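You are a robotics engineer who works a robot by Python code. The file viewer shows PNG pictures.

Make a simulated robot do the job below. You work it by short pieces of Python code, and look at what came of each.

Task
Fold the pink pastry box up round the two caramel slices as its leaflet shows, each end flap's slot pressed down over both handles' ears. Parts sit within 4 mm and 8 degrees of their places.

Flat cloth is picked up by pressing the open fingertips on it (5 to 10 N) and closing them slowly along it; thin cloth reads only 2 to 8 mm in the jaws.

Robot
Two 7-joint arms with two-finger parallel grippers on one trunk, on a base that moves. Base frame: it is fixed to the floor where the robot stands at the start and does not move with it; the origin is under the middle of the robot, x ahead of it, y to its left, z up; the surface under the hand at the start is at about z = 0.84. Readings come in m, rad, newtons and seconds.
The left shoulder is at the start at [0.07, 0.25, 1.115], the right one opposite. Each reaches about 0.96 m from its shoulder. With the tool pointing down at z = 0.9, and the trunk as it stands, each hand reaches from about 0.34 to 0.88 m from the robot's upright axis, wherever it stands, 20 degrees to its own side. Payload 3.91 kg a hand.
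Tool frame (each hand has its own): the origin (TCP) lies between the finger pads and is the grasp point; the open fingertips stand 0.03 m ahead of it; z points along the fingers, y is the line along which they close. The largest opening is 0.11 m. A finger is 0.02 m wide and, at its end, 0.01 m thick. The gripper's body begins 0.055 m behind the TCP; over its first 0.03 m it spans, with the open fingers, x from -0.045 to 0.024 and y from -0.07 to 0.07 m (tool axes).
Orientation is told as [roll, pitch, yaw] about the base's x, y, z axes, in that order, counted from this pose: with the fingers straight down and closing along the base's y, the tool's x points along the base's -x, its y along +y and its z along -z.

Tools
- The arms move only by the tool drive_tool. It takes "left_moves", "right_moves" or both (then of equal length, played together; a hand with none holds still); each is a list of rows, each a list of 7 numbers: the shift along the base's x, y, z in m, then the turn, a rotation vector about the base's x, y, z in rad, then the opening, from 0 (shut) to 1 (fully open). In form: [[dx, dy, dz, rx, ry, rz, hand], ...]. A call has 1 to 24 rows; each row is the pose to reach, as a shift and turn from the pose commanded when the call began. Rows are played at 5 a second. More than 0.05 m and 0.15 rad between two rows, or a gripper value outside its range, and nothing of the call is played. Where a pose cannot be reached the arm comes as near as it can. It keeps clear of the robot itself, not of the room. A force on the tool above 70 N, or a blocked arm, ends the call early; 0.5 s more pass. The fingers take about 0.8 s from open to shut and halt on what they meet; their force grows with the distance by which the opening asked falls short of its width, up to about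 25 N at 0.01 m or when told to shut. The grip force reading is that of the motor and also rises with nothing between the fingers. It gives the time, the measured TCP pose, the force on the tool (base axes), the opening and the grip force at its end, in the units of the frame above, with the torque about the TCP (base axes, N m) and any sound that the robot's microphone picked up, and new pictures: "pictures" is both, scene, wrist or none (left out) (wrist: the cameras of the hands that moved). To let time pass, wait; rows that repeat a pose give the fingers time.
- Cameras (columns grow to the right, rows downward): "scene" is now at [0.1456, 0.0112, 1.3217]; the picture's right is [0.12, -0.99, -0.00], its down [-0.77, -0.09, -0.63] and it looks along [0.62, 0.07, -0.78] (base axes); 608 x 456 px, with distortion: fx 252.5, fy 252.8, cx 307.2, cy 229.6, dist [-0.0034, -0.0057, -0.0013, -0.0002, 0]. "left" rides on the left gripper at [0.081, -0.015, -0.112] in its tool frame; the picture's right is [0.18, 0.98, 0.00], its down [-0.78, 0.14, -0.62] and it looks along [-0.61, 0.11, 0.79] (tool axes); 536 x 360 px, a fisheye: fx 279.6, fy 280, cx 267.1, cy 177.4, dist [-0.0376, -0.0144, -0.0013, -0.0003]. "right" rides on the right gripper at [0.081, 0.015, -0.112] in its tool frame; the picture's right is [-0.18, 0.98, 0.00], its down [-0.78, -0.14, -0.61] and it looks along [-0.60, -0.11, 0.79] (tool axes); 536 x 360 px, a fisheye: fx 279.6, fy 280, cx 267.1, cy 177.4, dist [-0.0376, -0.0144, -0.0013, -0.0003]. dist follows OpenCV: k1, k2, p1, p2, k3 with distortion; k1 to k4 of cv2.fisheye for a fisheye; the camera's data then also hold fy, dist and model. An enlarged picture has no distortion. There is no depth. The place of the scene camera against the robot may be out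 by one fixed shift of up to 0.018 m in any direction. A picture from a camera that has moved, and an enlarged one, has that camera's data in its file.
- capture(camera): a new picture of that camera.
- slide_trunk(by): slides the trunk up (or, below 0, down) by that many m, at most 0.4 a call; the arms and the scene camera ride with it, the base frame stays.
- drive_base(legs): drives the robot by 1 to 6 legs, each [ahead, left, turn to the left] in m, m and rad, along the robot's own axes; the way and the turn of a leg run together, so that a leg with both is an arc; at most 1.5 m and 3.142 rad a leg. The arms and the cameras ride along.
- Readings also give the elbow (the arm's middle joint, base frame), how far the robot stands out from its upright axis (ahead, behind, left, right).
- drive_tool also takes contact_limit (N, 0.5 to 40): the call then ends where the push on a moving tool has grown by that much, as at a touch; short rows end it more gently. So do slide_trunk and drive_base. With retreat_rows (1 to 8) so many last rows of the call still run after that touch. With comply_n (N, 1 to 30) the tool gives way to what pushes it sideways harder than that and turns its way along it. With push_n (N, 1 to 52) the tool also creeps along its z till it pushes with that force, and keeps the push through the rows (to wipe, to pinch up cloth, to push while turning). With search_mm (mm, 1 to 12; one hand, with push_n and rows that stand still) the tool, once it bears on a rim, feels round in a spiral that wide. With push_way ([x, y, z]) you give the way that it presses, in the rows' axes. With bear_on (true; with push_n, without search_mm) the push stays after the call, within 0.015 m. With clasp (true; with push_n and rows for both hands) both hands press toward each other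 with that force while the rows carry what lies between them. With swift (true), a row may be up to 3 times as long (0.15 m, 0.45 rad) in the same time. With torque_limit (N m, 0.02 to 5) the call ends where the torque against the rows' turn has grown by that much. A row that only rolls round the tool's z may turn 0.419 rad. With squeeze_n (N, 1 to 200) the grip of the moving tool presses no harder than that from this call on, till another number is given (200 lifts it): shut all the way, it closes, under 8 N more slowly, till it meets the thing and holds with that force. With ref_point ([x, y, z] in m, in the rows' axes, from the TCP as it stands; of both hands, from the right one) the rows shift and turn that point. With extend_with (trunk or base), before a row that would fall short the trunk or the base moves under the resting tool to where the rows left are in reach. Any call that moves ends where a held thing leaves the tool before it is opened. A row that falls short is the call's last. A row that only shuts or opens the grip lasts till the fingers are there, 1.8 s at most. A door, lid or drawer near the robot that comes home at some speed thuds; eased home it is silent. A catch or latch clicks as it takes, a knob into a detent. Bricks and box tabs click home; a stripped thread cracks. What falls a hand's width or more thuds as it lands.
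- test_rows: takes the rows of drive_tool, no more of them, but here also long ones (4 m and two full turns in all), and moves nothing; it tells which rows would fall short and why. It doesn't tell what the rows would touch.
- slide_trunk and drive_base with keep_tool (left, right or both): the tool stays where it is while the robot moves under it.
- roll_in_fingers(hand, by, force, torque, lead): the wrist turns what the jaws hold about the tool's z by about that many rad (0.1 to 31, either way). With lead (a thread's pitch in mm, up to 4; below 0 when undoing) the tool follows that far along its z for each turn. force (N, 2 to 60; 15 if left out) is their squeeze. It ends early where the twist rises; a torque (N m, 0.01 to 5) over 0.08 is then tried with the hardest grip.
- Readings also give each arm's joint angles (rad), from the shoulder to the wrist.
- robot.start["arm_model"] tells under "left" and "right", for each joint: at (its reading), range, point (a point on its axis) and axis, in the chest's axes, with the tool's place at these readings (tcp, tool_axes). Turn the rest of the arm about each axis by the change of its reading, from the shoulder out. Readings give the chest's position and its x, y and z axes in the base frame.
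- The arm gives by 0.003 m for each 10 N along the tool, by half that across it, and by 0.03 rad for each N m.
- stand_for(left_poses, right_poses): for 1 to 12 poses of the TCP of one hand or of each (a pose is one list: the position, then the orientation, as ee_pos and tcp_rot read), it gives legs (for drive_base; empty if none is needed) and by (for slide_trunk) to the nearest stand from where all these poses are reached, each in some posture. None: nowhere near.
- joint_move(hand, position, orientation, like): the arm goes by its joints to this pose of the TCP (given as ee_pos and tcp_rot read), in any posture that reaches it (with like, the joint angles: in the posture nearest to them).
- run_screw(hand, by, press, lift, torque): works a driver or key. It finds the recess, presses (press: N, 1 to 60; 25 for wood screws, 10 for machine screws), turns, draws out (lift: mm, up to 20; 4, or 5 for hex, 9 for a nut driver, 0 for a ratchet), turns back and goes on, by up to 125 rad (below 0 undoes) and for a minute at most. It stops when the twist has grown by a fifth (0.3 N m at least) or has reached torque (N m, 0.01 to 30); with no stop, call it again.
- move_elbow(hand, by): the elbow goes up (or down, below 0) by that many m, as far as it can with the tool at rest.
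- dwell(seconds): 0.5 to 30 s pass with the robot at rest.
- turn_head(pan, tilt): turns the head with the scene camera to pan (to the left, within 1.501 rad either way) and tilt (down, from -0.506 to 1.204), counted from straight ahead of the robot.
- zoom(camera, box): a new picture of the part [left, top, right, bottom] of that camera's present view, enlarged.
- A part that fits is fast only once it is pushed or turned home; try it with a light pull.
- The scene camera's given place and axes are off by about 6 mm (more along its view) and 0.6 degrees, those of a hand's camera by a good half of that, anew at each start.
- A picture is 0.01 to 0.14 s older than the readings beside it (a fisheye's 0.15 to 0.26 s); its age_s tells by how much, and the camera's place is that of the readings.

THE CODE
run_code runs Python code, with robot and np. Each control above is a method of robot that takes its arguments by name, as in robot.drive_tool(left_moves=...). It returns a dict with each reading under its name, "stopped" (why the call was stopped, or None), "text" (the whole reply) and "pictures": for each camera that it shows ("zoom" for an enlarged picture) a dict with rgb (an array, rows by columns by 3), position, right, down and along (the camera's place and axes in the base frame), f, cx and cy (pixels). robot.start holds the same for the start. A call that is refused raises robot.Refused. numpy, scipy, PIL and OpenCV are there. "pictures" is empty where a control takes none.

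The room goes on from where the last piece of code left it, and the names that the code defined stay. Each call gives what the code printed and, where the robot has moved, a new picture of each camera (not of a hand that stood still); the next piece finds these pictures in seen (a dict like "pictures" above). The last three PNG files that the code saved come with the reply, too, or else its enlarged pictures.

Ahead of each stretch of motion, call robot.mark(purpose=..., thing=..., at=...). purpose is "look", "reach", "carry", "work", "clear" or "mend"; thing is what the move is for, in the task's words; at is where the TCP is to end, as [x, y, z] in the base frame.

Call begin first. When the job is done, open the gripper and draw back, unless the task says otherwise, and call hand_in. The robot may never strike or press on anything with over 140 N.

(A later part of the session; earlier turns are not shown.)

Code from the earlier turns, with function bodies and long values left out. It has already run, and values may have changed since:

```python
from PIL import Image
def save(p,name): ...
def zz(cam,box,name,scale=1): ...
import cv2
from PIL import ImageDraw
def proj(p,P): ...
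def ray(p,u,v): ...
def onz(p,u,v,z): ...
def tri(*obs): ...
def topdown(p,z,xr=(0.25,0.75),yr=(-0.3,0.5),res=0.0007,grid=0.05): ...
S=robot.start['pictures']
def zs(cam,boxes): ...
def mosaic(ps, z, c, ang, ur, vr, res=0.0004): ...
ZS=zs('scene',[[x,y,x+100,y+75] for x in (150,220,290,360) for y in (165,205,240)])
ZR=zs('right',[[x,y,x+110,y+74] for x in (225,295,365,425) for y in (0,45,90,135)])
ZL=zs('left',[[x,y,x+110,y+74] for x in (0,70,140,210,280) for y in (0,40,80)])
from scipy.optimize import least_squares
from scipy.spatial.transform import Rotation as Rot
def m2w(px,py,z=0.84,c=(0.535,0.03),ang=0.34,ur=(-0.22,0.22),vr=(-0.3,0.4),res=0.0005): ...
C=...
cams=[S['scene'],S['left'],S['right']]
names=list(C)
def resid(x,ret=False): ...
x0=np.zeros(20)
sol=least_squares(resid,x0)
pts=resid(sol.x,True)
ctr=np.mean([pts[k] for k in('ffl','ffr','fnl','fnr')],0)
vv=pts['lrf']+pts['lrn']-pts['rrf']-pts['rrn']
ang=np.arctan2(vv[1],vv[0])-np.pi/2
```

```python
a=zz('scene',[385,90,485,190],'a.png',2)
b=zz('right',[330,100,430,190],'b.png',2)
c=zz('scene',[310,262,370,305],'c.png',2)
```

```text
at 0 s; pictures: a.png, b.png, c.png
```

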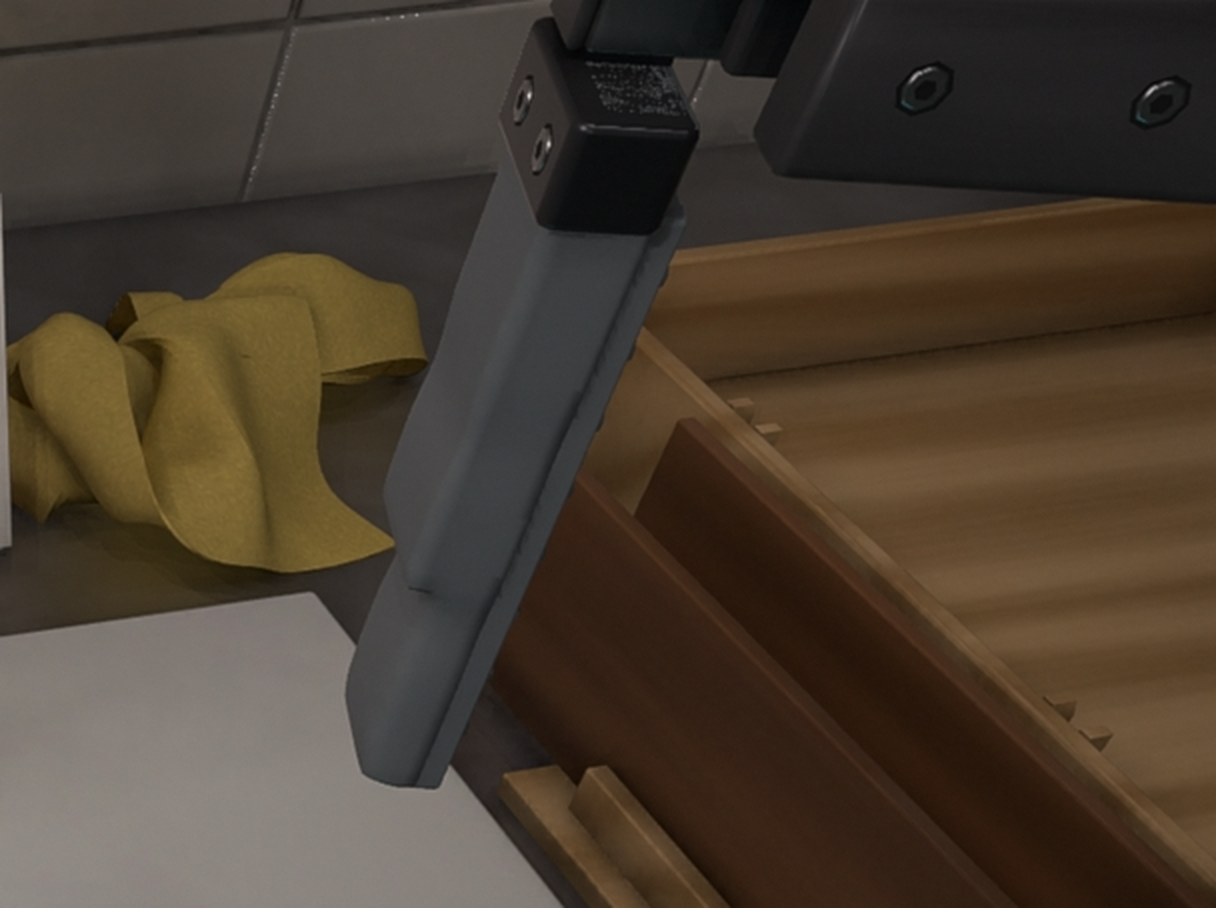

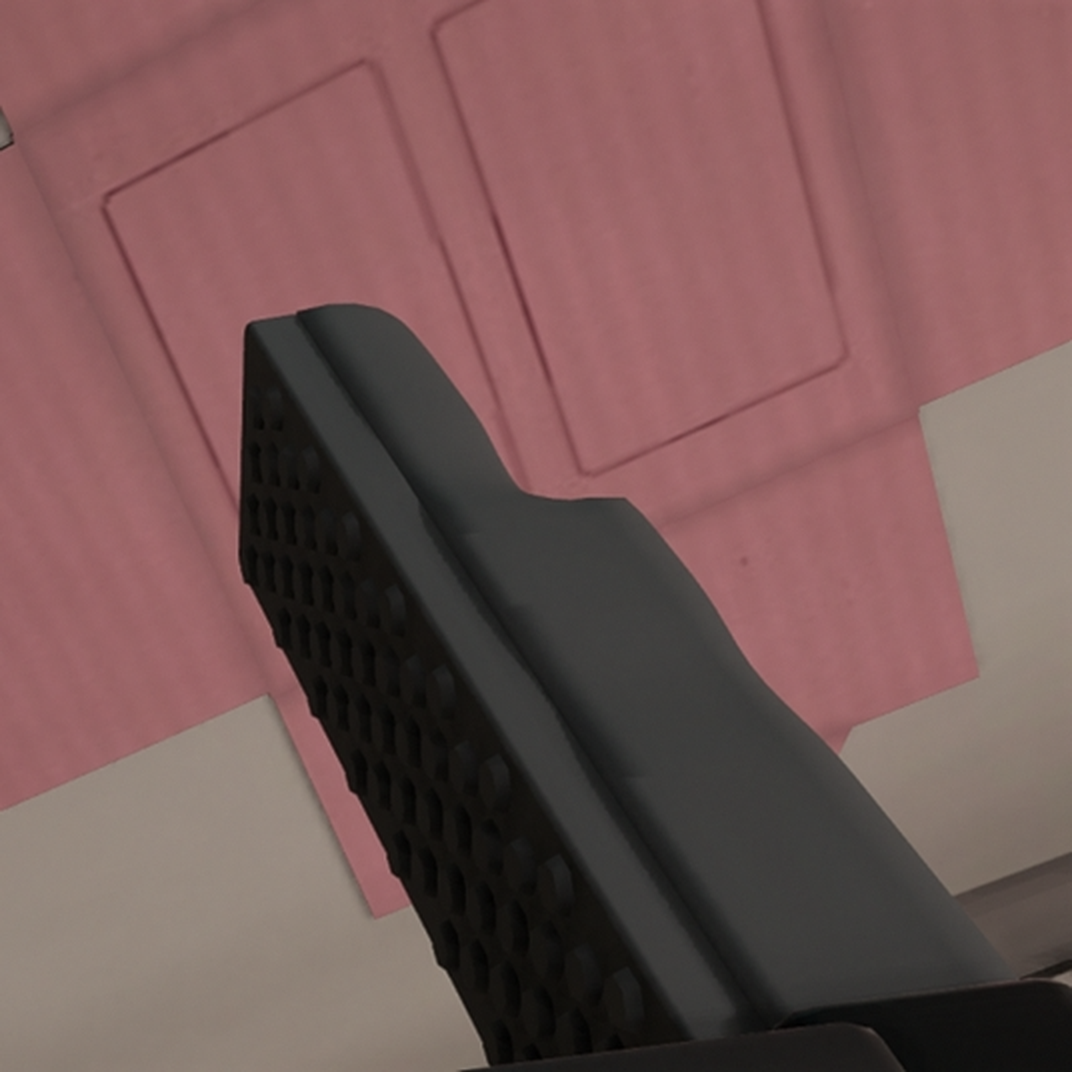

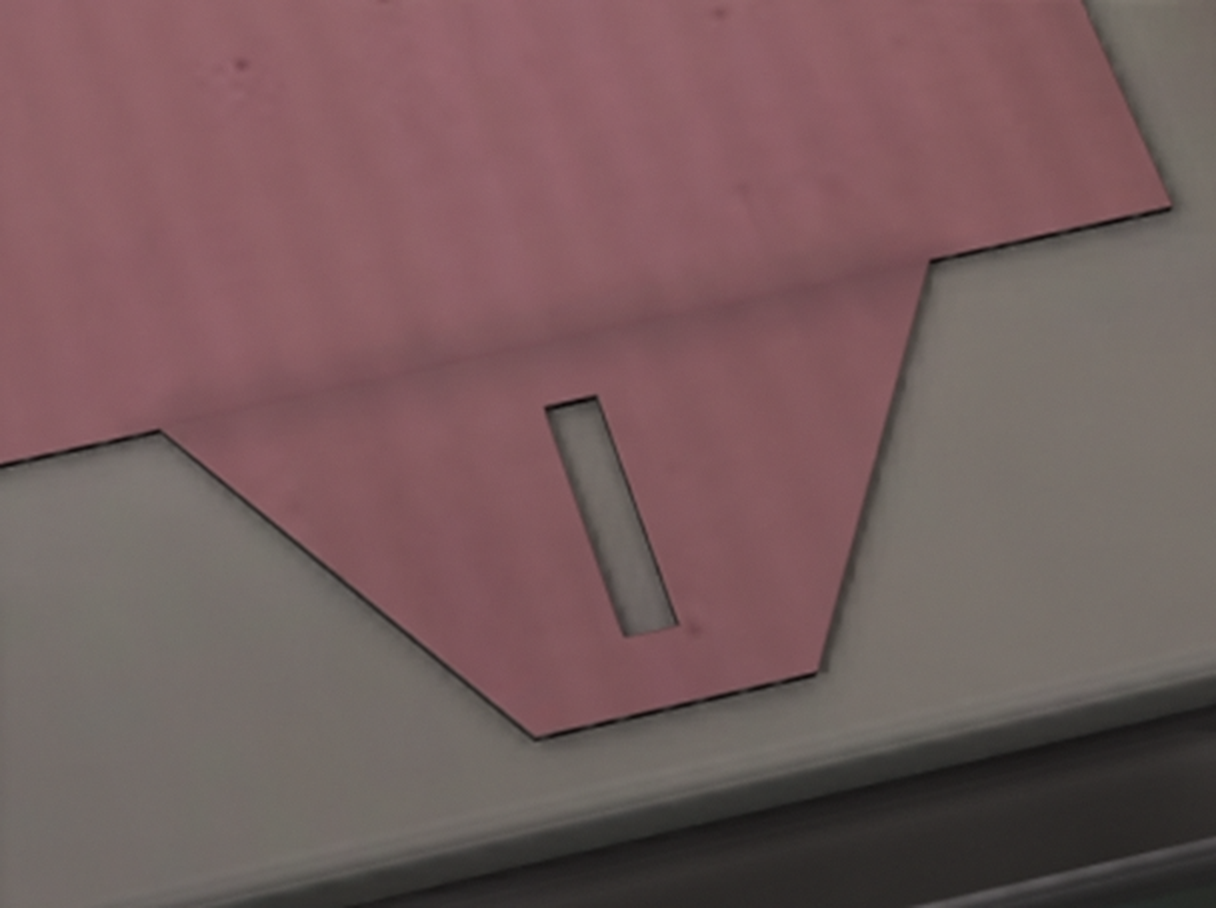

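```python
from scipy.spatial.transform import Slerp
R0=np.diag([-1.,1,-1])
def RPY(r,p,y): return Rot.from_euler('xyz',[r,p,y]).as_matrix()@R0
def toRPY(R): return Rot.from_matrix(R@R0.T).as_euler('xyz')
last=robot.start
cmd={h:[np.array(last[h+'_ee_pos'],float),RPY(*last[h+'_tcp_rot']),1.0] for h in('left','right')}
def sync(h,r=None):
    r=r or last
    cmd[h][0]=np.array(r[h+'_ee_pos'],float);cmd[h][1]=RPY(*r[h+'_tcp_rot'])
def rows_of(h,poses):
    p0,Ra,_=cmd[h]
    return [list(map(float,list(np.array(p)-p0)+list(Rot.from_matrix(R@Ra.T).as_rotvec())+[g])) for p,R,g in poses]
def lerp(a,b,t):
    rv=Rot.from_matrix(b[1]@a[1].T).as_rotvec()
    return [np.array(a[0])*(1-t)+np.array(b[0])*t,Rot.from_rotvec(rv*t).as_matrix()@a[1],a[2]*(1-t)+b[2]*t]
def seg(a,b,n,ease=True):
    ts=np.arange(1,n+1)/n
    if ease: ts=0.5*ts+0.5*(3*ts**2-2*ts**3)
    return [lerp(a,b,t) for t in ts]
def nrows(a,b,ds=0.035,dr=0.11):
    return max(1,int(np.ceil(max(np.linalg.norm(np.array(a[0])-b[0])/ds,Rot.from_matrix(b[1]@a[1].T).magnitude()/dr))))
def show(r):
    print('t',r['time'],'stopped',r['stopped'])
    for h in('left','right'):
        if h+'_ee_pos' in r: print(h,np.round(r[h+'_ee_pos'],4),np.round(r[h+'_tcp_rot'],3),'F',r[h+'_contact_force'],'T',r[h+'_wrist_torque'],'w',r[h+'_grip_width'],'ff',r[h+'_finger_force'],'q',r[h+'_joint angles'])
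    extra=[l for l in r['text'].split('\n') if not any(l.startswith(s) for s in('left_','right_','time','trunk tr','robot x','stands','chest','head'))]
    if extra: print(extra)
def go(L=None,R=None,quiet=False,**kw):
    global last
    n=max(len(L or []),len(R or []))
    if L: L=L+[L[-1]]*(n-len(L))
    if R: R=R+[R[-1]]*(n-len(R))
    for i in range(0,n,24):
        a={}
        if L: a['left_moves']=rows_of('left',L[i:i+24])
        if R: a['right_moves']=rows_of('right',R[i:i+24])
        r=robot.drive_tool(**a,**kw); last=r
        for h,P in(('left',L),('right',R)):
            if P:
                q=P[i:i+24][-1]; cmd[h]=[np.array(q[0],float),q[1].copy(),q[2]]
                if r['stopped']: sync(h,r)
        if r['stopped']: break
    if not quiet: show(r)
    return r
def test(L=None,R=None):
    a={}
    if L: a['left_moves']=rows_of('left',L)
    if R: a['right_moves']=rows_of('right',R)
    r=robot.test_rows(**a); print(r['text']); return r
BC=ctr.copy();BA=ang
def B(u,v,w): return np.array([BC[0]+u*np.cos(BA)-v*np.sin(BA),BC[1]+u*np.sin(BA)+v*np.cos(BA),BC[2]+w])
def toB(P):
    d=np.array(P)-BC; return np.array([d[0]*np.cos(BA)+d[1]*np.sin(BA),-d[0]*np.sin(BA)+d[1]*np.cos(BA),d[2]])
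sL=np.mean([pts['sL%d'%i] for i in(1,2,3,4)],0);sR=np.mean([pts['sR%d'%i] for i in(1,2,3,4)],0)
d=pts['sL4']+pts['sL3']-pts['sL1']-pts['sL2'];yL=np.arctan2(d[1],d[0])-np.pi/2
d=pts['sR1']+pts['sR4']-pts['sR2']-pts['sR3'];yR=np.arctan2(d[1],d[0])-np.pi/2
print(sL,sR,yL,yR)
yP=BA-np.pi/2
test(L=[[np.r_[sL[:2],0.95],RPY(0,0,yL),1],[np.r_[sL[:2],0.888],RPY(0,0,yL),1],[B(0,0.031,0.1),RPY(0,0,yP),1],[B(0,0.031,0.04),RPY(0,0,yP),1],[B(0,0.22,0.03),RPY(0,0,yP),1],[B(0,0.09,0.165),RPY(0,0,yP),1]])
test(R=[[np.r_[sR[:2],0.95],RPY(0,0,yR),1],[np.r_[sR[:2],0.888],RPY(0,0,yR),1],[B(0,-0.031,0.1),RPY(0,0,yP),1],[B(0,-0.031,0.04),RPY(0,0,yP),1],[B(0,-0.22,0.03),RPY(0,0,yP),1],[B(0,-0.09,0.165),RPY(0,0,yP),1]])
```

```text
[0.52624087 0.33255119 0.89258495] [ 0.46359541 -0.15094388  0.89258495] -0.338588800625641 0.3253563656792853
every row is in reach
every row is in reach
at 0 s; pictures: scene
```

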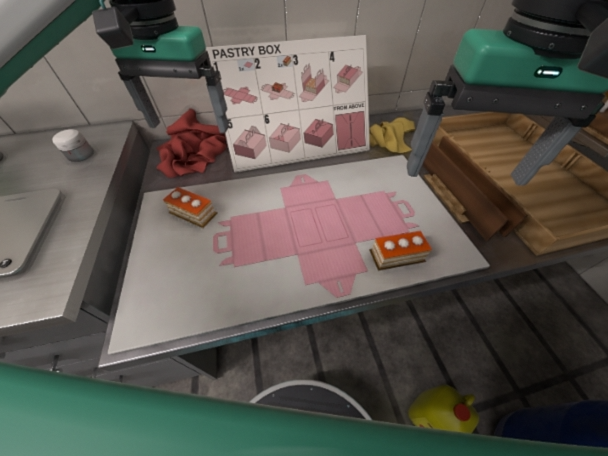

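```python
tL=[np.r_[sL[:2],0.95],RPY(0,0,yL),1];tR=[np.r_[sR[:2],0.95],RPY(0,0,yR),1]
robot.mark(purpose='reach',thing='the two caramel slices',at=list(map(float,tL[0])))
n=max(nrows(cmd['left'],tL),nrows(cmd['right'],tR))+2
r=go(seg(cmd['left'],tL,n),seg(cmd['right'],tR,n))
ZL1=zs('left',[[x,y,x+200,y+134] for x in (0,110,220,336) for y in (0,110)])
ZR1=zs('right',[[x,y,x+200,y+134] for x in (0,110,220,336) for y in (0,110)])
Image.fromarray(mosaic(ZL1,0.8926,sL,yL,(-0.08,0.08),(-0.1,0.1),0.0002)).save('a.png')
Image.fromarray(mosaic(ZR1,0.8926,sR,yR,(-0.08,0.08),(-0.1,0.1),0.0002)).save('b.png')
```

```text
t 2.9 stopped None
left [0.5238 0.3307 0.9505] [ 0.    -0.001 -0.338] F [-0.5, 0.1, 0.0] T [-0.01, 0.01, 0.02] w 0.1099 ff 0.0 q [1.527, 1.105, -1.442, 1.974, 1.587, -1.66, 0.531]
right [ 0.4607 -0.151   0.9506] [0.001 0.003 0.325] F [0.3, -0.2, -0.6] T [-0.04, 0.02, 0.01] w 0.1101 ff 0.1 q [1.58, 0.761, -1.496, 2.154, -1.522, 1.635, -2.073]
["left joints allow a turn about the tool's z of: [3.491, -2.443]", "right joints allow a turn about the tool's z of: [5.061, -0.873]"]
at 3 s; pictures: scene, right, left, a.png, b.png
```

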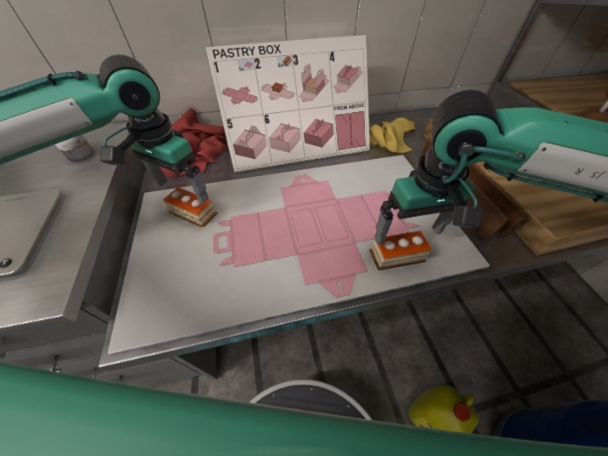

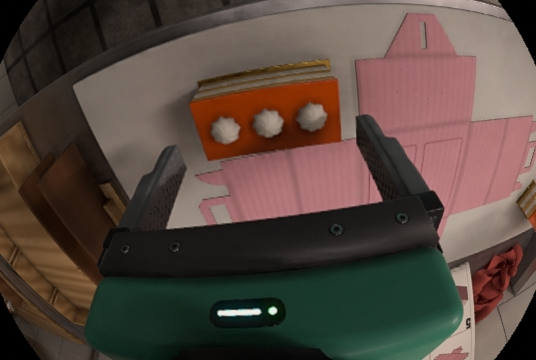

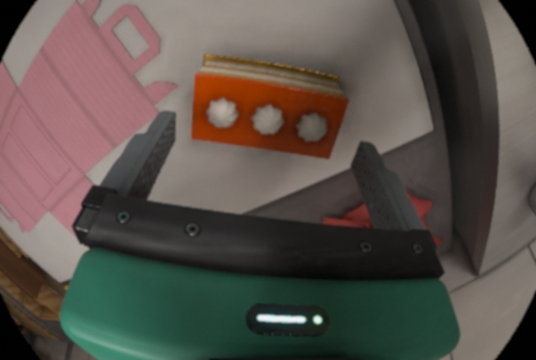

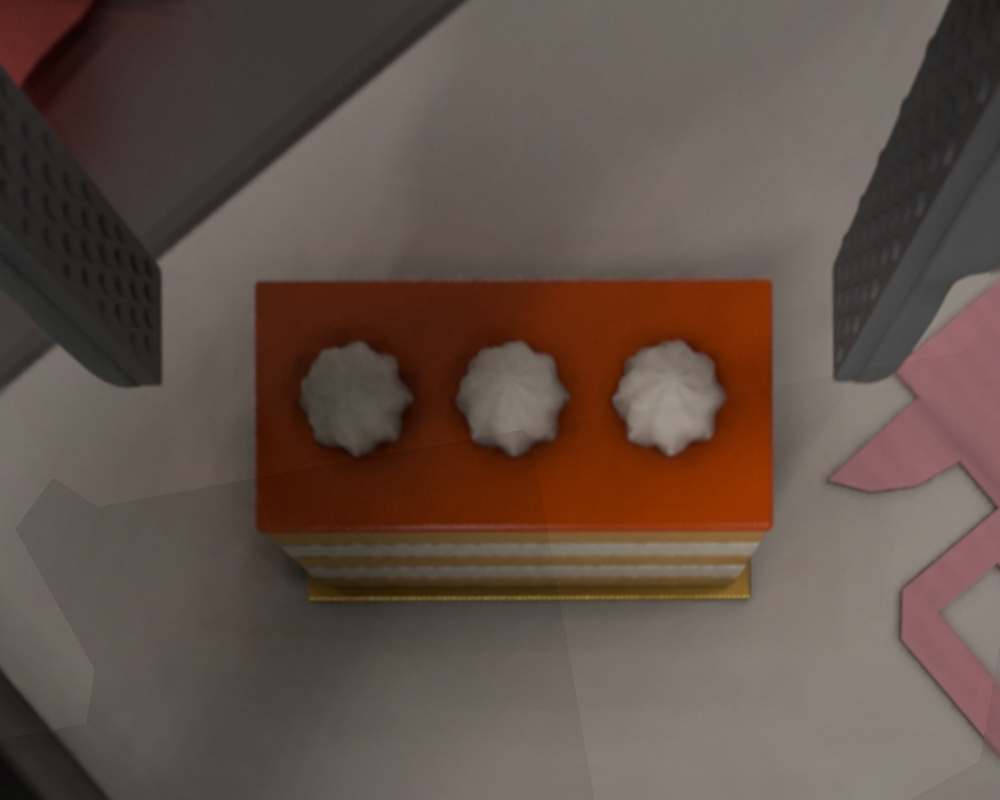

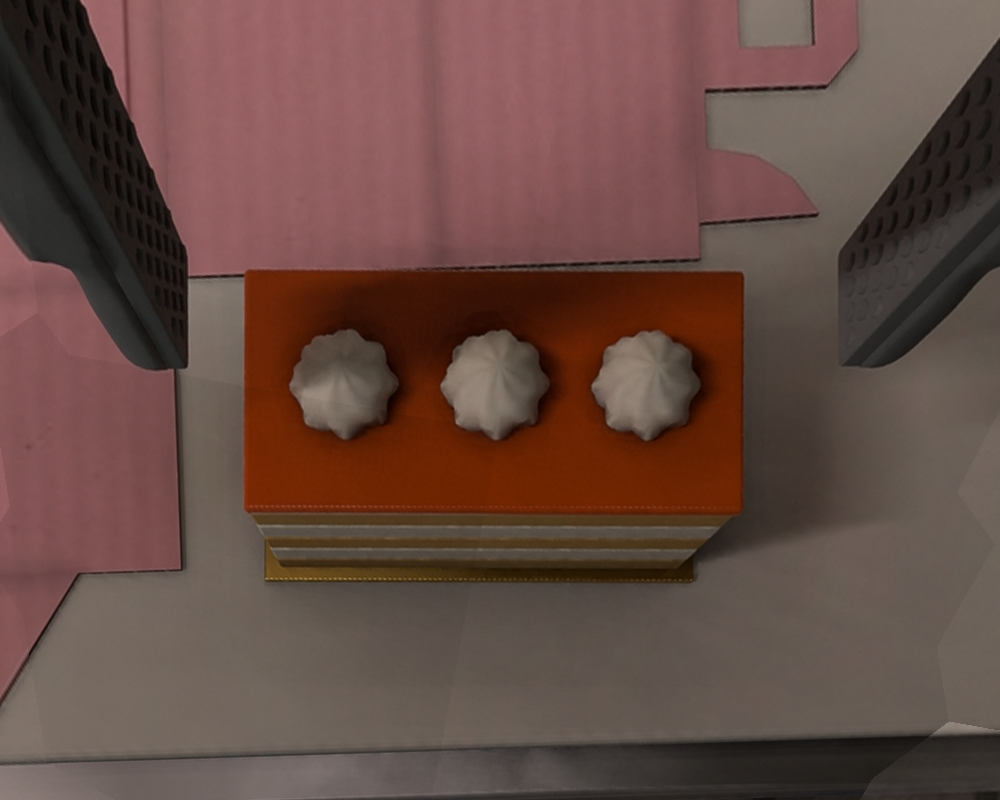

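```python
OBS=[]  # cam, campos, camR(cols right,down,along), dir(base), name, sigma(rad)
def camR(p): return np.stack([p['right'],p['down'],p['along']],1)
def addobs(cam,p,Pw,name,sig=0.0012):
    d=np.array(Pw)-p['position'];d/=np.linalg.norm(d)
    OBS.append((cam,np.array(p['position']),camR(p),d,name,sig))
for n in names:
    for i,cn in enumerate(('scene','left','right')):
        if C[n][i] is not None: addobs(cn,cams[i],m2w(*C[n][i]),n)
mL=lambda px,py:m2w(px,py,0.8926,sL,yL,(-0.08,0.08),(-0.1,0.1),0.0002)
mR=lambda px,py:m2w(px,py,0.8926,sR,yR,(-0.08,0.08),(-0.1,0.1),0.0002)
for n,q in dict(sL1=(773,528),sL2=(772,281),sL3=(256,282),sL4=(257,530)).items(): addobs('left',ZL1[0],mL(*q),n)
for n,q in dict(sR1=(246,270),sR2=(743,272),sR3=(743,513),sR4=(246,510),rrn=(700,259),nwr=(182,568)).items(): addobs('right',ZR1[0],mR(*q),n)
KNOWN={}
def toolpt(h,r,x): return np.array(r[h+'_ee_pos'])+RPY(*r[h+'_tcp_rot'])@np.array(x)
FT=[]
for h,Z,m,qs in(('left',ZL1,mL,[(161,385),(161,268),(835,379),(834,263)]),('right',ZR1,mR,[(187,367),(187,250),(840,366),(839,252)])):
    for q,x in zip(qs,[(0.01,0.055,0.03),(-0.01,0.055,0.03),(0.01,-0.055,0.03),(-0.01,-0.055,0.03)]):
        Pw=m(*q);o=Z[0]['position'];Rt=RPY(*last[h+'_tcp_rot']);ot=Rt.T@(o-last[h+'_ee_pos']);dt=Rt.T@(Pw-o)
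        print(h,(ot+dt*(0.03-ot[2])/dt[2]).round(4),ot.round(4))
        FT.append((h,o,camR(Z[0]),(Pw-o)/np.linalg.norm(Pw-o),np.array(last[h+'_ee_pos']),Rt,np.array(x)))
CI={'scene':0,'left':1,'right':2}
def corr_ray(x,cam,o,Rc,d):
    i=CI[cam];dc=Rc.T@d
    return o+Rc@x[6*i:6*i+3],Rc@Rot.from_rotvec(x[6*i+3:6*i+6]).apply(dc)
ZT_PRIOR=[0.845,0.01]
def bundle():
    nm=sorted({o[4] for o in OBS})
    def f(x,ret=False):
        r=[]
        for i in range(3):
            r+=list(x[6*i:6*i+3]/(0.011 if i==0 else 0.0025)); r+=list(x[6*i+3:6*i+6]/(0.008 if i==0 else 0.005))
        r.append((x[18]-ZT_PRIOR[0])/ZT_PRIOR[1]); r.append((x[20]-0.03)/0.001); r.append((x[21]-0.01)/0.001);r.append((x[22]-0.055)/0.0004)
        P={n:np.r_[x[23+2*k:25+2*k],x[19] if n[0]=='s' else x[18]] for k,n in enumerate(nm)}
        if ret: return P
        for cam,o,Rc,d,n,s in OBS:
            o2,d2=corr_ray(x,cam,o,Rc,d);e=P[n]-o2;e/=np.linalg.norm(e);r+=list((Rc.T@np.cross(e,d2))/s)
        for cam,o,Rc,d,tp,Rt,xx in FT:
            o2,d2=corr_ray(x,cam,o,Rc,d);e=tp+Rt@np.array([np.sign(xx[0])*x[21],np.sign(xx[1])*x[22],x[20]])-o2;e/=np.linalg.norm(e);r+=list(np.cross(e,d2)/0.002)
        return np.array(r)
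    x0=np.r_[np.zeros(18),0.848,0.892,0.03,0.01,0.055,np.concatenate([pts.get(n,BC)[:2] for n in nm])]
    s=least_squares(f,x0);print(s.x[:18].reshape(3,6).round(4),s.x[18:23].round(4),'rms',np.sqrt(np.mean(s.fun**2)))
    print('sd',np.sqrt(np.diag(np.linalg.inv(s.jac.T@s.jac)))[:25].round(4))
    return s.x,f(s.x,True)
CAL,pts=bundle()
def fix(cam,p):
    q=dict(p);i=CI[cam];Rc=camR(p);q['position']=p['position']+Rc@CAL[6*i:6*i+3]
    R2=Rc@Rot.from_rotvec(CAL[6*i+3:6*i+6]).as_matrix();q['right'],q['down'],q['along']=R2.T;return q
def boxfit():
    global BC,BA
    BC=np.mean([pts[k] for k in('ffl','ffr','fnl','fnr')],0)
    vv=pts['lrf']+pts['lrn']-pts['rrf']-pts['rrn'];BA=np.arctan2(vv[1],vv[0])-np.pi/2
    print(BC,BA)
    for n in pts: print(n,pts[n].round(4),toB(pts[n]).round(4))
boxfit()
```

```text
left [0.0092 0.0565 0.03  ] [ 0.0809 -0.0149 -0.1138]
left [-0.0103  0.0565  0.03  ] [ 0.0809 -0.0149 -0.1138]
left [ 0.0083 -0.0564  0.03  ] [ 0.0809 -0.0149 -0.1138]
left [-0.0111 -0.0562  0.03  ] [ 0.0809 -0.0149 -0.1138]
right [0.0051 0.054  0.03  ] [ 0.0793  0.0149 -0.1125]
right [-0.0145  0.054   0.03  ] [ 0.0793  0.0149 -0.1125]
right [ 0.0048 -0.0552  0.03  ] [ 0.0793  0.0149 -0.1125]
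right [-0.0143 -0.0551  0.03  ] [ 0.0793  0.0149 -0.1125]
[[ 0.0031  0.0085  0.01   -0.0108  0.0022 -0.0055]
 [ 0.0007 -0.0003  0.0025  0.0055 -0.0037  0.0044]
 [-0.0002 -0.0036 -0.0045 -0.0012 -0.0002 -0.0001]] [0.8508 0.8941 0.0298 0.0097 0.0552] rms 0.5194466517819106
sd [0.0016 0.0018 0.0012 0.003  0.0025 0.0011 0.0003 0.0006 0.0011 0.0012
 0.001  0.0007 0.0003 0.0006 0.0011 0.0009 0.0009 0.0009 0.0011 0.001
 0.0009 0.0001 0.0003 0.0006 0.0004]
[0.5248699  0.02582631 0.85083938] 0.3587828831584703
ffl [0.5677 0.1129 0.8508] [0.0707 0.0665 0.    ]
ffr [ 0.6143 -0.0113  0.8508] [ 0.0707 -0.0661  0.    ]
fnl [0.4354 0.063  0.8508] [-0.0707  0.0662  0.    ]
fnr [ 0.482  -0.0613  0.8508] [-0.0707 -0.0666  0.    ]
fwl [0.6365 0.1384 0.8508] [0.144  0.0662 0.    ]
fwr [0.6827 0.0146 0.8508] [ 0.1438 -0.0659  0.    ]
lrf [0.5208 0.2373 0.8508] [0.0704 0.1995 0.    ]
lrn [0.3888 0.1874 0.8508] [-0.0707  0.199   0.    ]
ntl [ 0.3483 -0.0259  0.8508] [-0.1835  0.0136  0.    ]
ntr [ 0.3582 -0.0526  0.8508] [-0.1836 -0.0149  0.    ]
nwl [0.3667 0.0365 0.8508] [-0.1443  0.0655  0.    ]
nwr [ 0.4135 -0.087   0.8508] [-0.1439 -0.0666  0.    ]
rrf [ 0.6606 -0.1361  0.8508] [ 0.0703 -0.1992  0.    ]
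rrn [ 0.5288 -0.1854  0.8508] [-0.0705 -0.1992  0.    ]
sL1 [0.4835 0.291  0.8941] [0.0544 0.2628 0.0432]
sL2 [0.5285 0.2756 0.8941] [0.0911 0.2326 0.0432]
sL3 [0.5622 0.37   0.8941] [0.1558 0.3091 0.0432]
sL4 [0.517  0.3862 0.8941] [0.1192 0.3401 0.0432]
sR1 [ 0.4666 -0.0955  0.8941] [-0.0971 -0.0932  0.0432]
sR2 [ 0.4981 -0.19    0.8941] [-0.1008 -0.1927  0.0432]
sR3 [ 0.4525 -0.2053  0.8941] [-0.149  -0.191   0.0432]
sR4 [ 0.4211 -0.1108  0.8941] [-0.1451 -0.0915  0.0432]
at 3 s; pictures: none, as the robot has not moved
```

```python
sync('left');sync('right')
sL=np.mean([pts['sL%d'%i] for i in(1,2,3,4)],0);sR=np.mean([pts['sR%d'%i] for i in(1,2,3,4)],0)
d=pts['sL4']+pts['sL3']-pts['sL1']-pts['sL2'];yL=np.arctan2(d[1],d[0])-np.pi/2
d=pts['sR1']+pts['sR4']-pts['sR2']-pts['sR3'];yR=np.arctan2(d[1],d[0])-np.pi/2
print(sL,sR,yL,yR)
ZG=0.891
mid=lambda s,y,z,g:[np.r_[s[:2],z],RPY(0,0,y),g]
robot.mark(purpose='reach',thing='the two caramel slices',at=[float(sL[0]),float(sL[1]),ZG])
L=[mid(sL,yL,z,1) for z in(0.942,0.928,0.912,0.898,ZG)];R=[mid(sR,yR,z,1) for z in(0.942,0.928,0.912,0.898,ZG)]
r=go(L,R)
if not r['stopped'] and abs(r['left_contact_force'][2])<2 and abs(r['right_contact_force'][2])<2:
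    r=go([mid(sL,yL,ZG,0)],[mid(sR,yR,ZG,0)],squeeze_n=5)
```

```text
[0.52282291 0.33066512 0.89408529] [ 0.45958441 -0.15041011  0.89408529] -0.34070926916840305 0.32120953141532405
t 4.2 stopped None
left [0.5234 0.3307 0.8915] [-0.002 -0.001 -0.338] F [-0.6, 0.3, 0.4] T [0.0, 0.0, -0.02] w 0.1099 ff 0.0 q [1.438, 1.108, -1.501, 1.974, 1.496, -1.546, 0.525]
right [ 0.4614 -0.1512  0.8918] [-0.001 -0.001  0.32 ] F [-0.1, 0.1, 0.3] T [0.03, 0.02, 0.03] w 0.1101 ff 0.0 q [1.478, 0.764, -1.562, 2.154, -1.662, 1.562, -2.072]
["left joints allow a turn about the tool's z of: [3.491, -2.443]", "right joints allow a turn about the tool's z of: [5.061, -0.873]"]
t 5.8 stopped None
left [0.5224 0.3311 0.8915] [ 0.001 -0.002 -0.34 ] F [-0.1, -0.5, 1.0] T [-0.05, 0.0, -0.02] w 0.0999 ff 4.9 q [1.438, 1.11, -1.499, 1.976, 1.494, -1.546, 0.525]
right [ 0.461  -0.1513  0.8918] [-0.003 -0.003  0.32 ] F [0.4, -0.3, -0.3] T [-0.01, -0.03, 0.0] w 0.1002 ff 5.1 q [1.478, 0.764, -1.562, 2.155, -1.663, 1.562, -2.07]
["left joints allow a turn about the tool's z of: [3.491, -2.443]", "right joints allow a turn about the tool's z of: [5.061, -0.873]"]
at 6 s; pictures: scene, right, left
```

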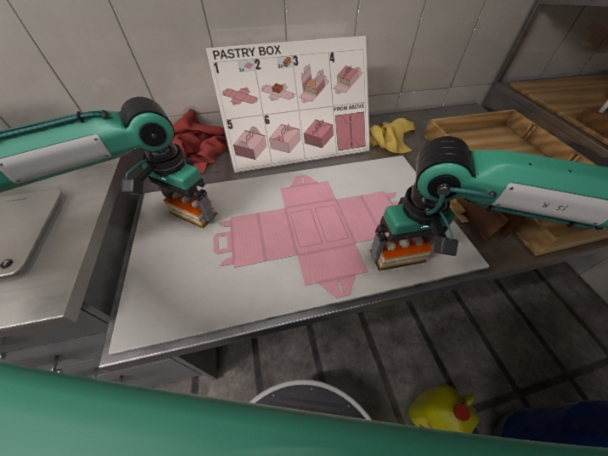

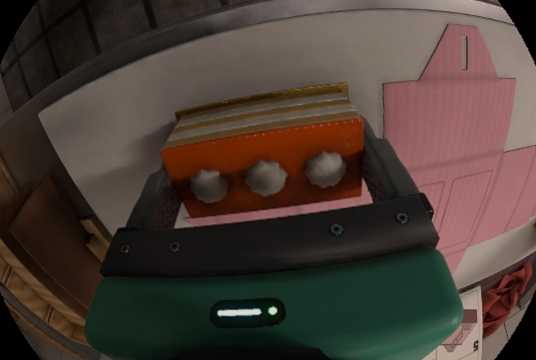

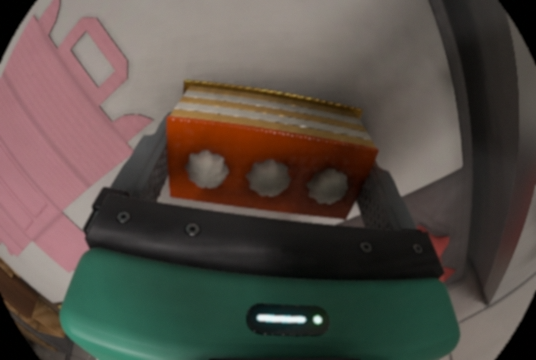

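```python
from scipy.interpolate import PchipInterpolator
def path(start,wps,ds=0.03,dr=0.10,n=None):
    W=[start]+wps
    dl=[max(np.linalg.norm(np.array(a[0])-b[0])/ds,Rot.from_matrix(b[1]@a[1].T).magnitude()/dr,0.3) for a,b in zip(W[:-1],W[1:])]
    s=np.r_[0,np.cumsum(dl)]
    n=n or int(np.ceil(s[-1]))+1
    Y=np.array([np.r_[w[0],Rot.from_matrix(w[1]@start[1].T).as_rotvec(),w[2]] for w in W])
    ts=np.arange(1,n+1)/n; ts=0.6*ts+0.4*(3*ts**2-2*ts**3)
    Z=PchipInterpolator(s,Y,axis=0)(ts*s[-1]) if len(W)>2 else np.array([Y[0]+(Y[1]-Y[0])*t for t in ts])
    return [[z[:3],Rot.from_rotvec(z[3:6]).as_matrix()@start[1],float(np.clip(z[6],0,1))] for z in Z]
yP=BA-np.pi/2
tgt=B(0,0.031,0.052)
robot.mark(purpose='carry',thing='left caramel slice',at=list(map(float,B(0,0.031,0.041))))
c=cmd['left']
P=path(c,[[c[0]+[0,-0.004,0.025],c[1],0],[(c[0]+tgt)/2*[1,1,0]+[0,0,0.93],RPY(0,0,(yL+yP)/2),0],[tgt+[0,0.004,0.012],RPY(0,0,yP),0],[tgt,RPY(0,0,yP),0]])
r=go(L=P,squeeze_n=5)
ZL2=[fix('left',p) for p in zs('left',[[x,y,x+200,y+134] for x in (0,110,220,336) for y in (0,110)])]
ZS2=[fix('scene',p) for p in zs('scene',[[270,180,370,265]])]
Image.fromarray(mosaic(ZL2,BC[2],BC,BA,(-0.1,0.1),(-0.1,0.15),0.0002)).save('a.png')
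Image.fromarray(ZS2[0]['rgb']).resize((1100,935)).save('b.png')
```

```text
t 9.4 stopped None
left [0.5151 0.0569 0.9023] [-1.00e-03  1.00e-03 -1.21e+00] F [0.9, -0.7, -0.6] T [0.0, -0.02, 0.02] w 0.0999 ff 5.4 q [1.496, 0.49, -1.534, 1.899, 1.504, -1.592, 0.195]
right [ 0.4616 -0.1541  0.8919] [-0.001 -0.003  0.32 ] F [-0.4, -0.1, 0.5] T [0.0, -0.01, -0.04] w 0.1002 ff 4.8 q [1.492, 0.766, -1.569, 2.159, -1.653, 1.559, -2.07]
["left joints allow a turn about the tool's z of: [3.142, -2.793]"]
at 9 s; pictures: scene, left, a.png, b.png
```

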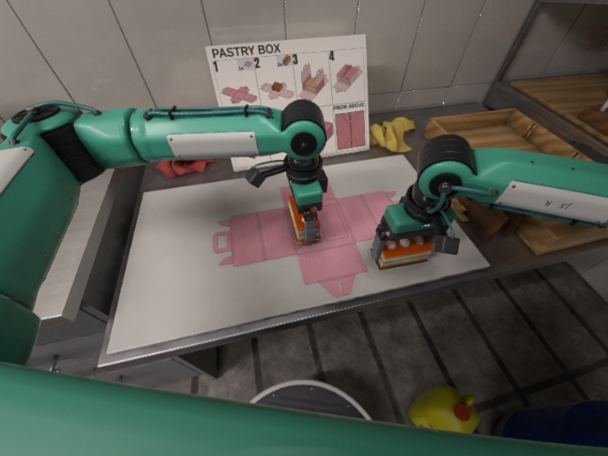

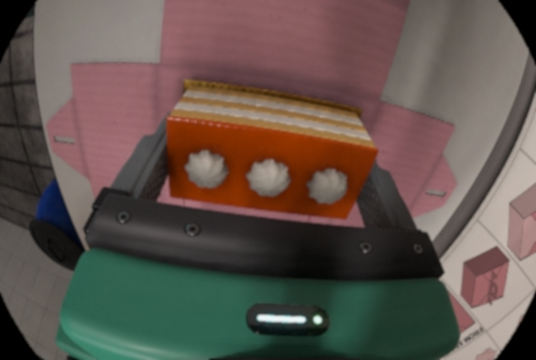

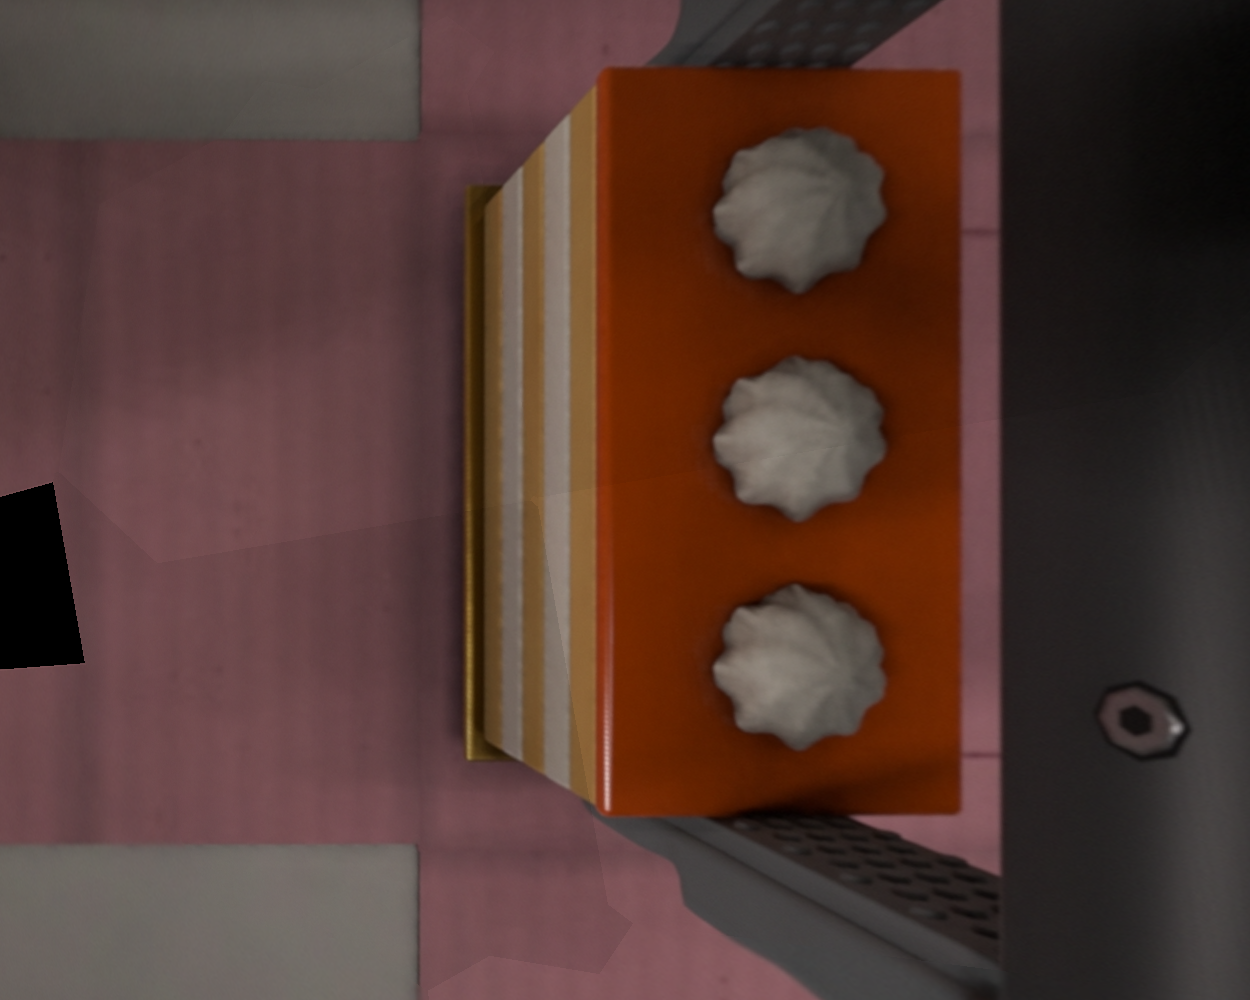

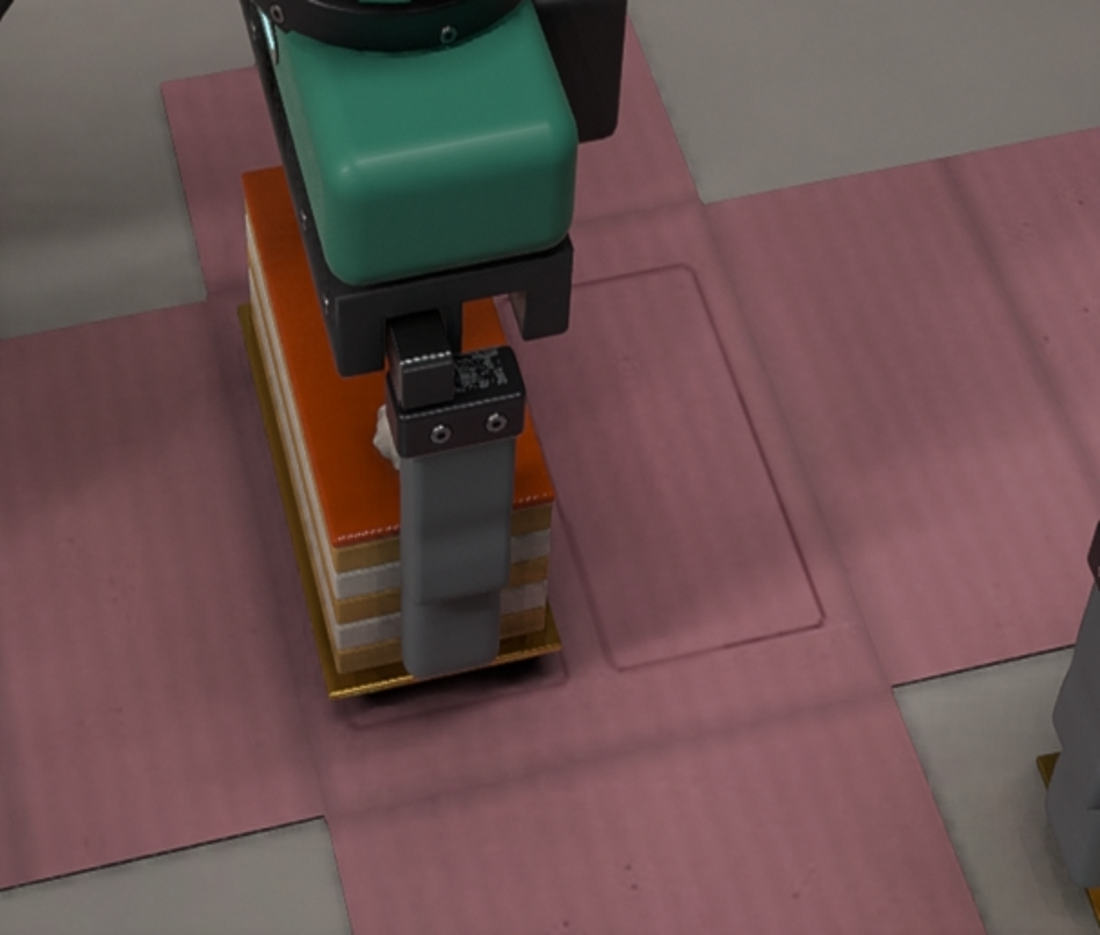

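```python
def lift(p,Pw,z):
    o=p['position'];d=np.array(Pw)-o;return o+d*(z-o[2])/d[2]
mm=lambda px,py:m2w(px,py,BC[2],BC,BA,(-0.1,0.1),(-0.1,0.15),0.0002)
T=[toB(lift(ZL2[0],mm(*q),0.9049)) for q in[(598,68),(961,71),(960,814),(598,816)]]
print(np.round(T,4),np.mean(T,0),toB(last['left_ee_pos']))
print([toB(mm(*q)).round(4) for q in[(420,137),(418,845)]])
print(last['chest position'],last['chest axes'],last['robot x, y, heading'],last['trunk travel left (down, up)'])
Image.fromarray(mosaic(ZS2,BC[2],BC,BA,(-0.1,0.1),(-0.1,0.15),0.0002)).save('a.png')
```

```text
[[ 0.054   0.0583  0.0541]
 [ 0.0536  0.0101  0.0541]
 [-0.0452  0.0102  0.0541]
 [-0.0455  0.0583  0.0541]] [0.00422464 0.03425717 0.05406062] [0.00176325 0.03252563 0.05146062]
[array([0.0726, 0.066 , 0.    ]), array([-0.069 ,  0.0664,  0.    ])]
[0.0036, -0.0009, 1.1124] [[1.0, 0.0, -0.0041], [0.0, 1.0, 0.0004], [0.0041, -0.0004, 1.0]] [-0.002, -0.0003, -0.002] [-0.55, 0.39]
at 9 s; pictures: a.png
```

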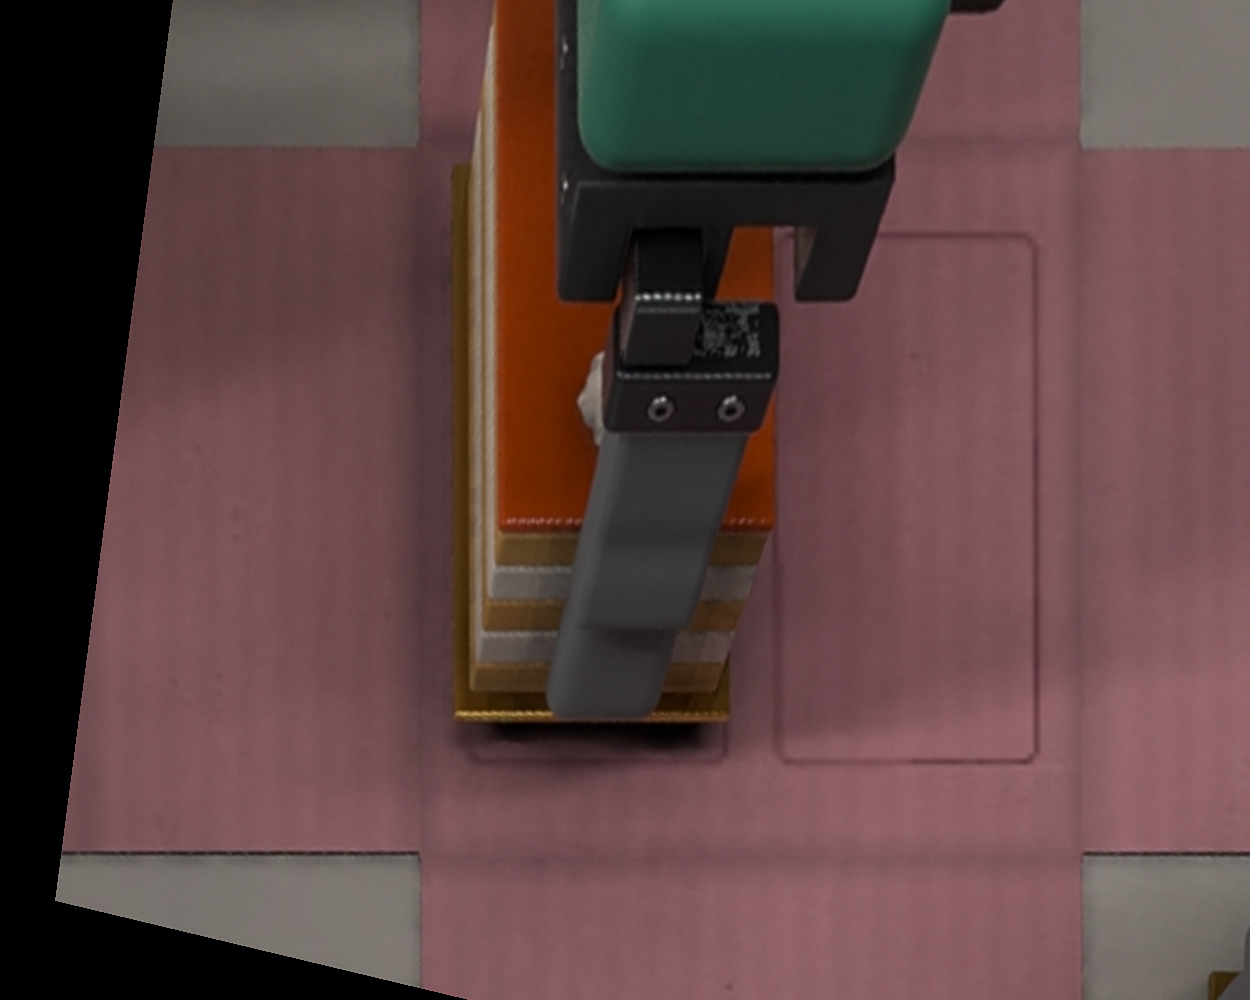

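```python
def dB(u,v,w): return B(u,v,w)-BC
c=cmd['left']
robot.mark(purpose='carry',thing='left caramel slice',at=list(map(float,c[0]+dB(-0.0022,-0.003,-0.0102))))
r=go(L=[[c[0]+dB(-0.0018,-0.0024,-0.004),c[1],0],[c[0]+dB(-0.0022,-0.003,-0.008),c[1],0],[c[0]+dB(-0.0022,-0.003,-0.0102),c[1],0]],squeeze_n=5)
print(toB(last['left_ee_pos']))
ZS2=[fix('scene',p) for p in zs('scene',[[270,180,370,265]])]
Image.fromarray(mosaic(ZS2,BC[2],BC,BA,(-0.1,0.1),(-0.1,0.15),0.0002)).save('a.png')
```

```text
t 10.3 stopped None
left [0.5148 0.0519 0.892 ] [ 1.000e-03  0.000e+00 -1.208e+00] F [-0.2, 0.3, 0.4] T [-0.01, 0.01, -0.06] w 0.0999 ff 5.1 q [1.482, 0.475, -1.543, 1.892, 1.487, -1.581, 0.204]
right [ 0.4615 -0.154   0.892 ] [-0.001 -0.003  0.32 ] F [-0.1, -0.4, -0.1] T [0.04, 0.0, -0.02] w 0.1002 ff 5.2 q [1.492, 0.766, -1.569, 2.159, -1.653, 1.559, -2.07]
["left joints allow a turn about the tool's z of: [3.142, -2.793]"]
[-0.00027332  0.02794934  0.04116062]
at 10 s; pictures: scene, left, a.png
```

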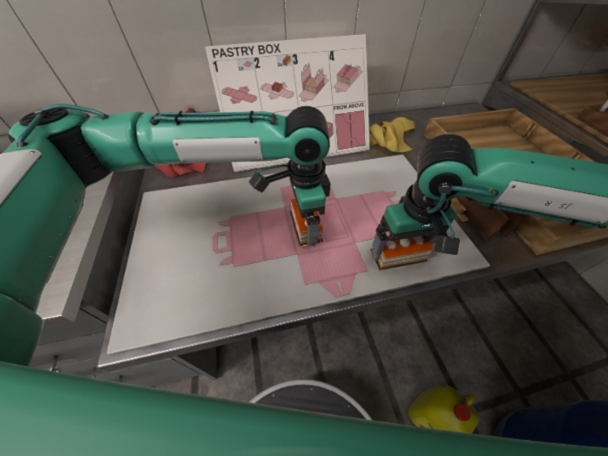

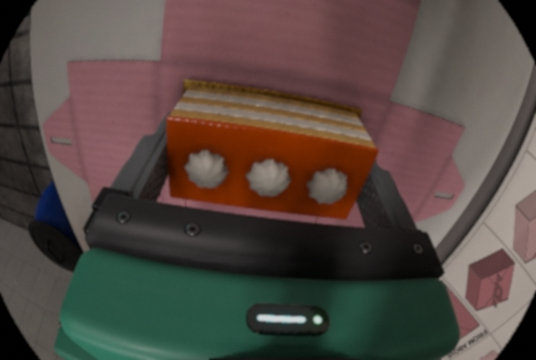

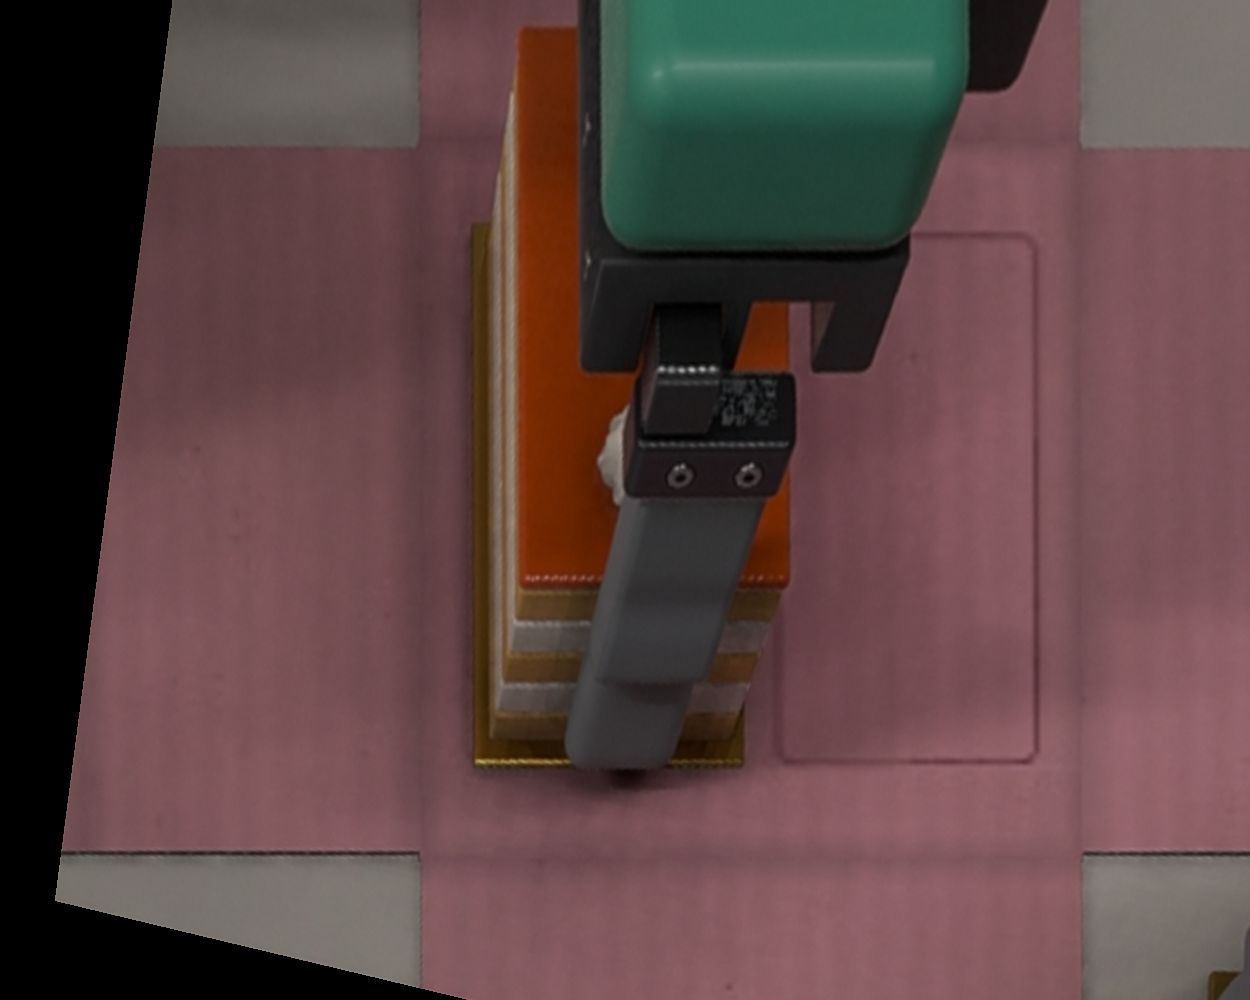

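```python
c=cmd['left']
r=go(L=[[c[0]+dB(0,0.001,0.0012),c[1],0],[c[0]+dB(0,0.002,0.001),c[1],0],[c[0]+dB(0,0.002,0),c[1],0]],squeeze_n=5)
print(toB(last['left_ee_pos']),toB(cmd['left'][0]))
ZS2=[fix('scene',p) for p in zs('scene',[[270,180,370,265]])]
Image.fromarray(mosaic(ZS2,BC[2],BC,BA,(-0.1,0.1),(-0.1,0.15),0.0002)).save('a.png')
```

```text
t 11.2 stopped None
left [0.5137 0.0556 0.8939] [-1.000e-03 -1.000e-03 -1.211e+00] F [0.0, -0.1, -1.4] T [0.0, -0.01, -0.01] w 0.0999 ff 4.7 q [1.482, 0.483, -1.541, 1.902, 1.489, -1.583, 0.204]
right [ 0.4616 -0.1541  0.8919] [-0.001 -0.003  0.32 ] F [0.6, 0.3, 0.6] T [-0.03, -0.01, -0.03] w 0.1002 ff 4.7 q [1.492, 0.766, -1.569, 2.159, -1.653, 1.559, -2.07]
["left joints allow a turn about the tool's z of: [3.142, -2.793]"]
[-4.07738350e-06  3.17999925e-02  4.30606157e-02] [-0.0022  0.03    0.0418]
at 11 s; pictures: scene, a.png
```

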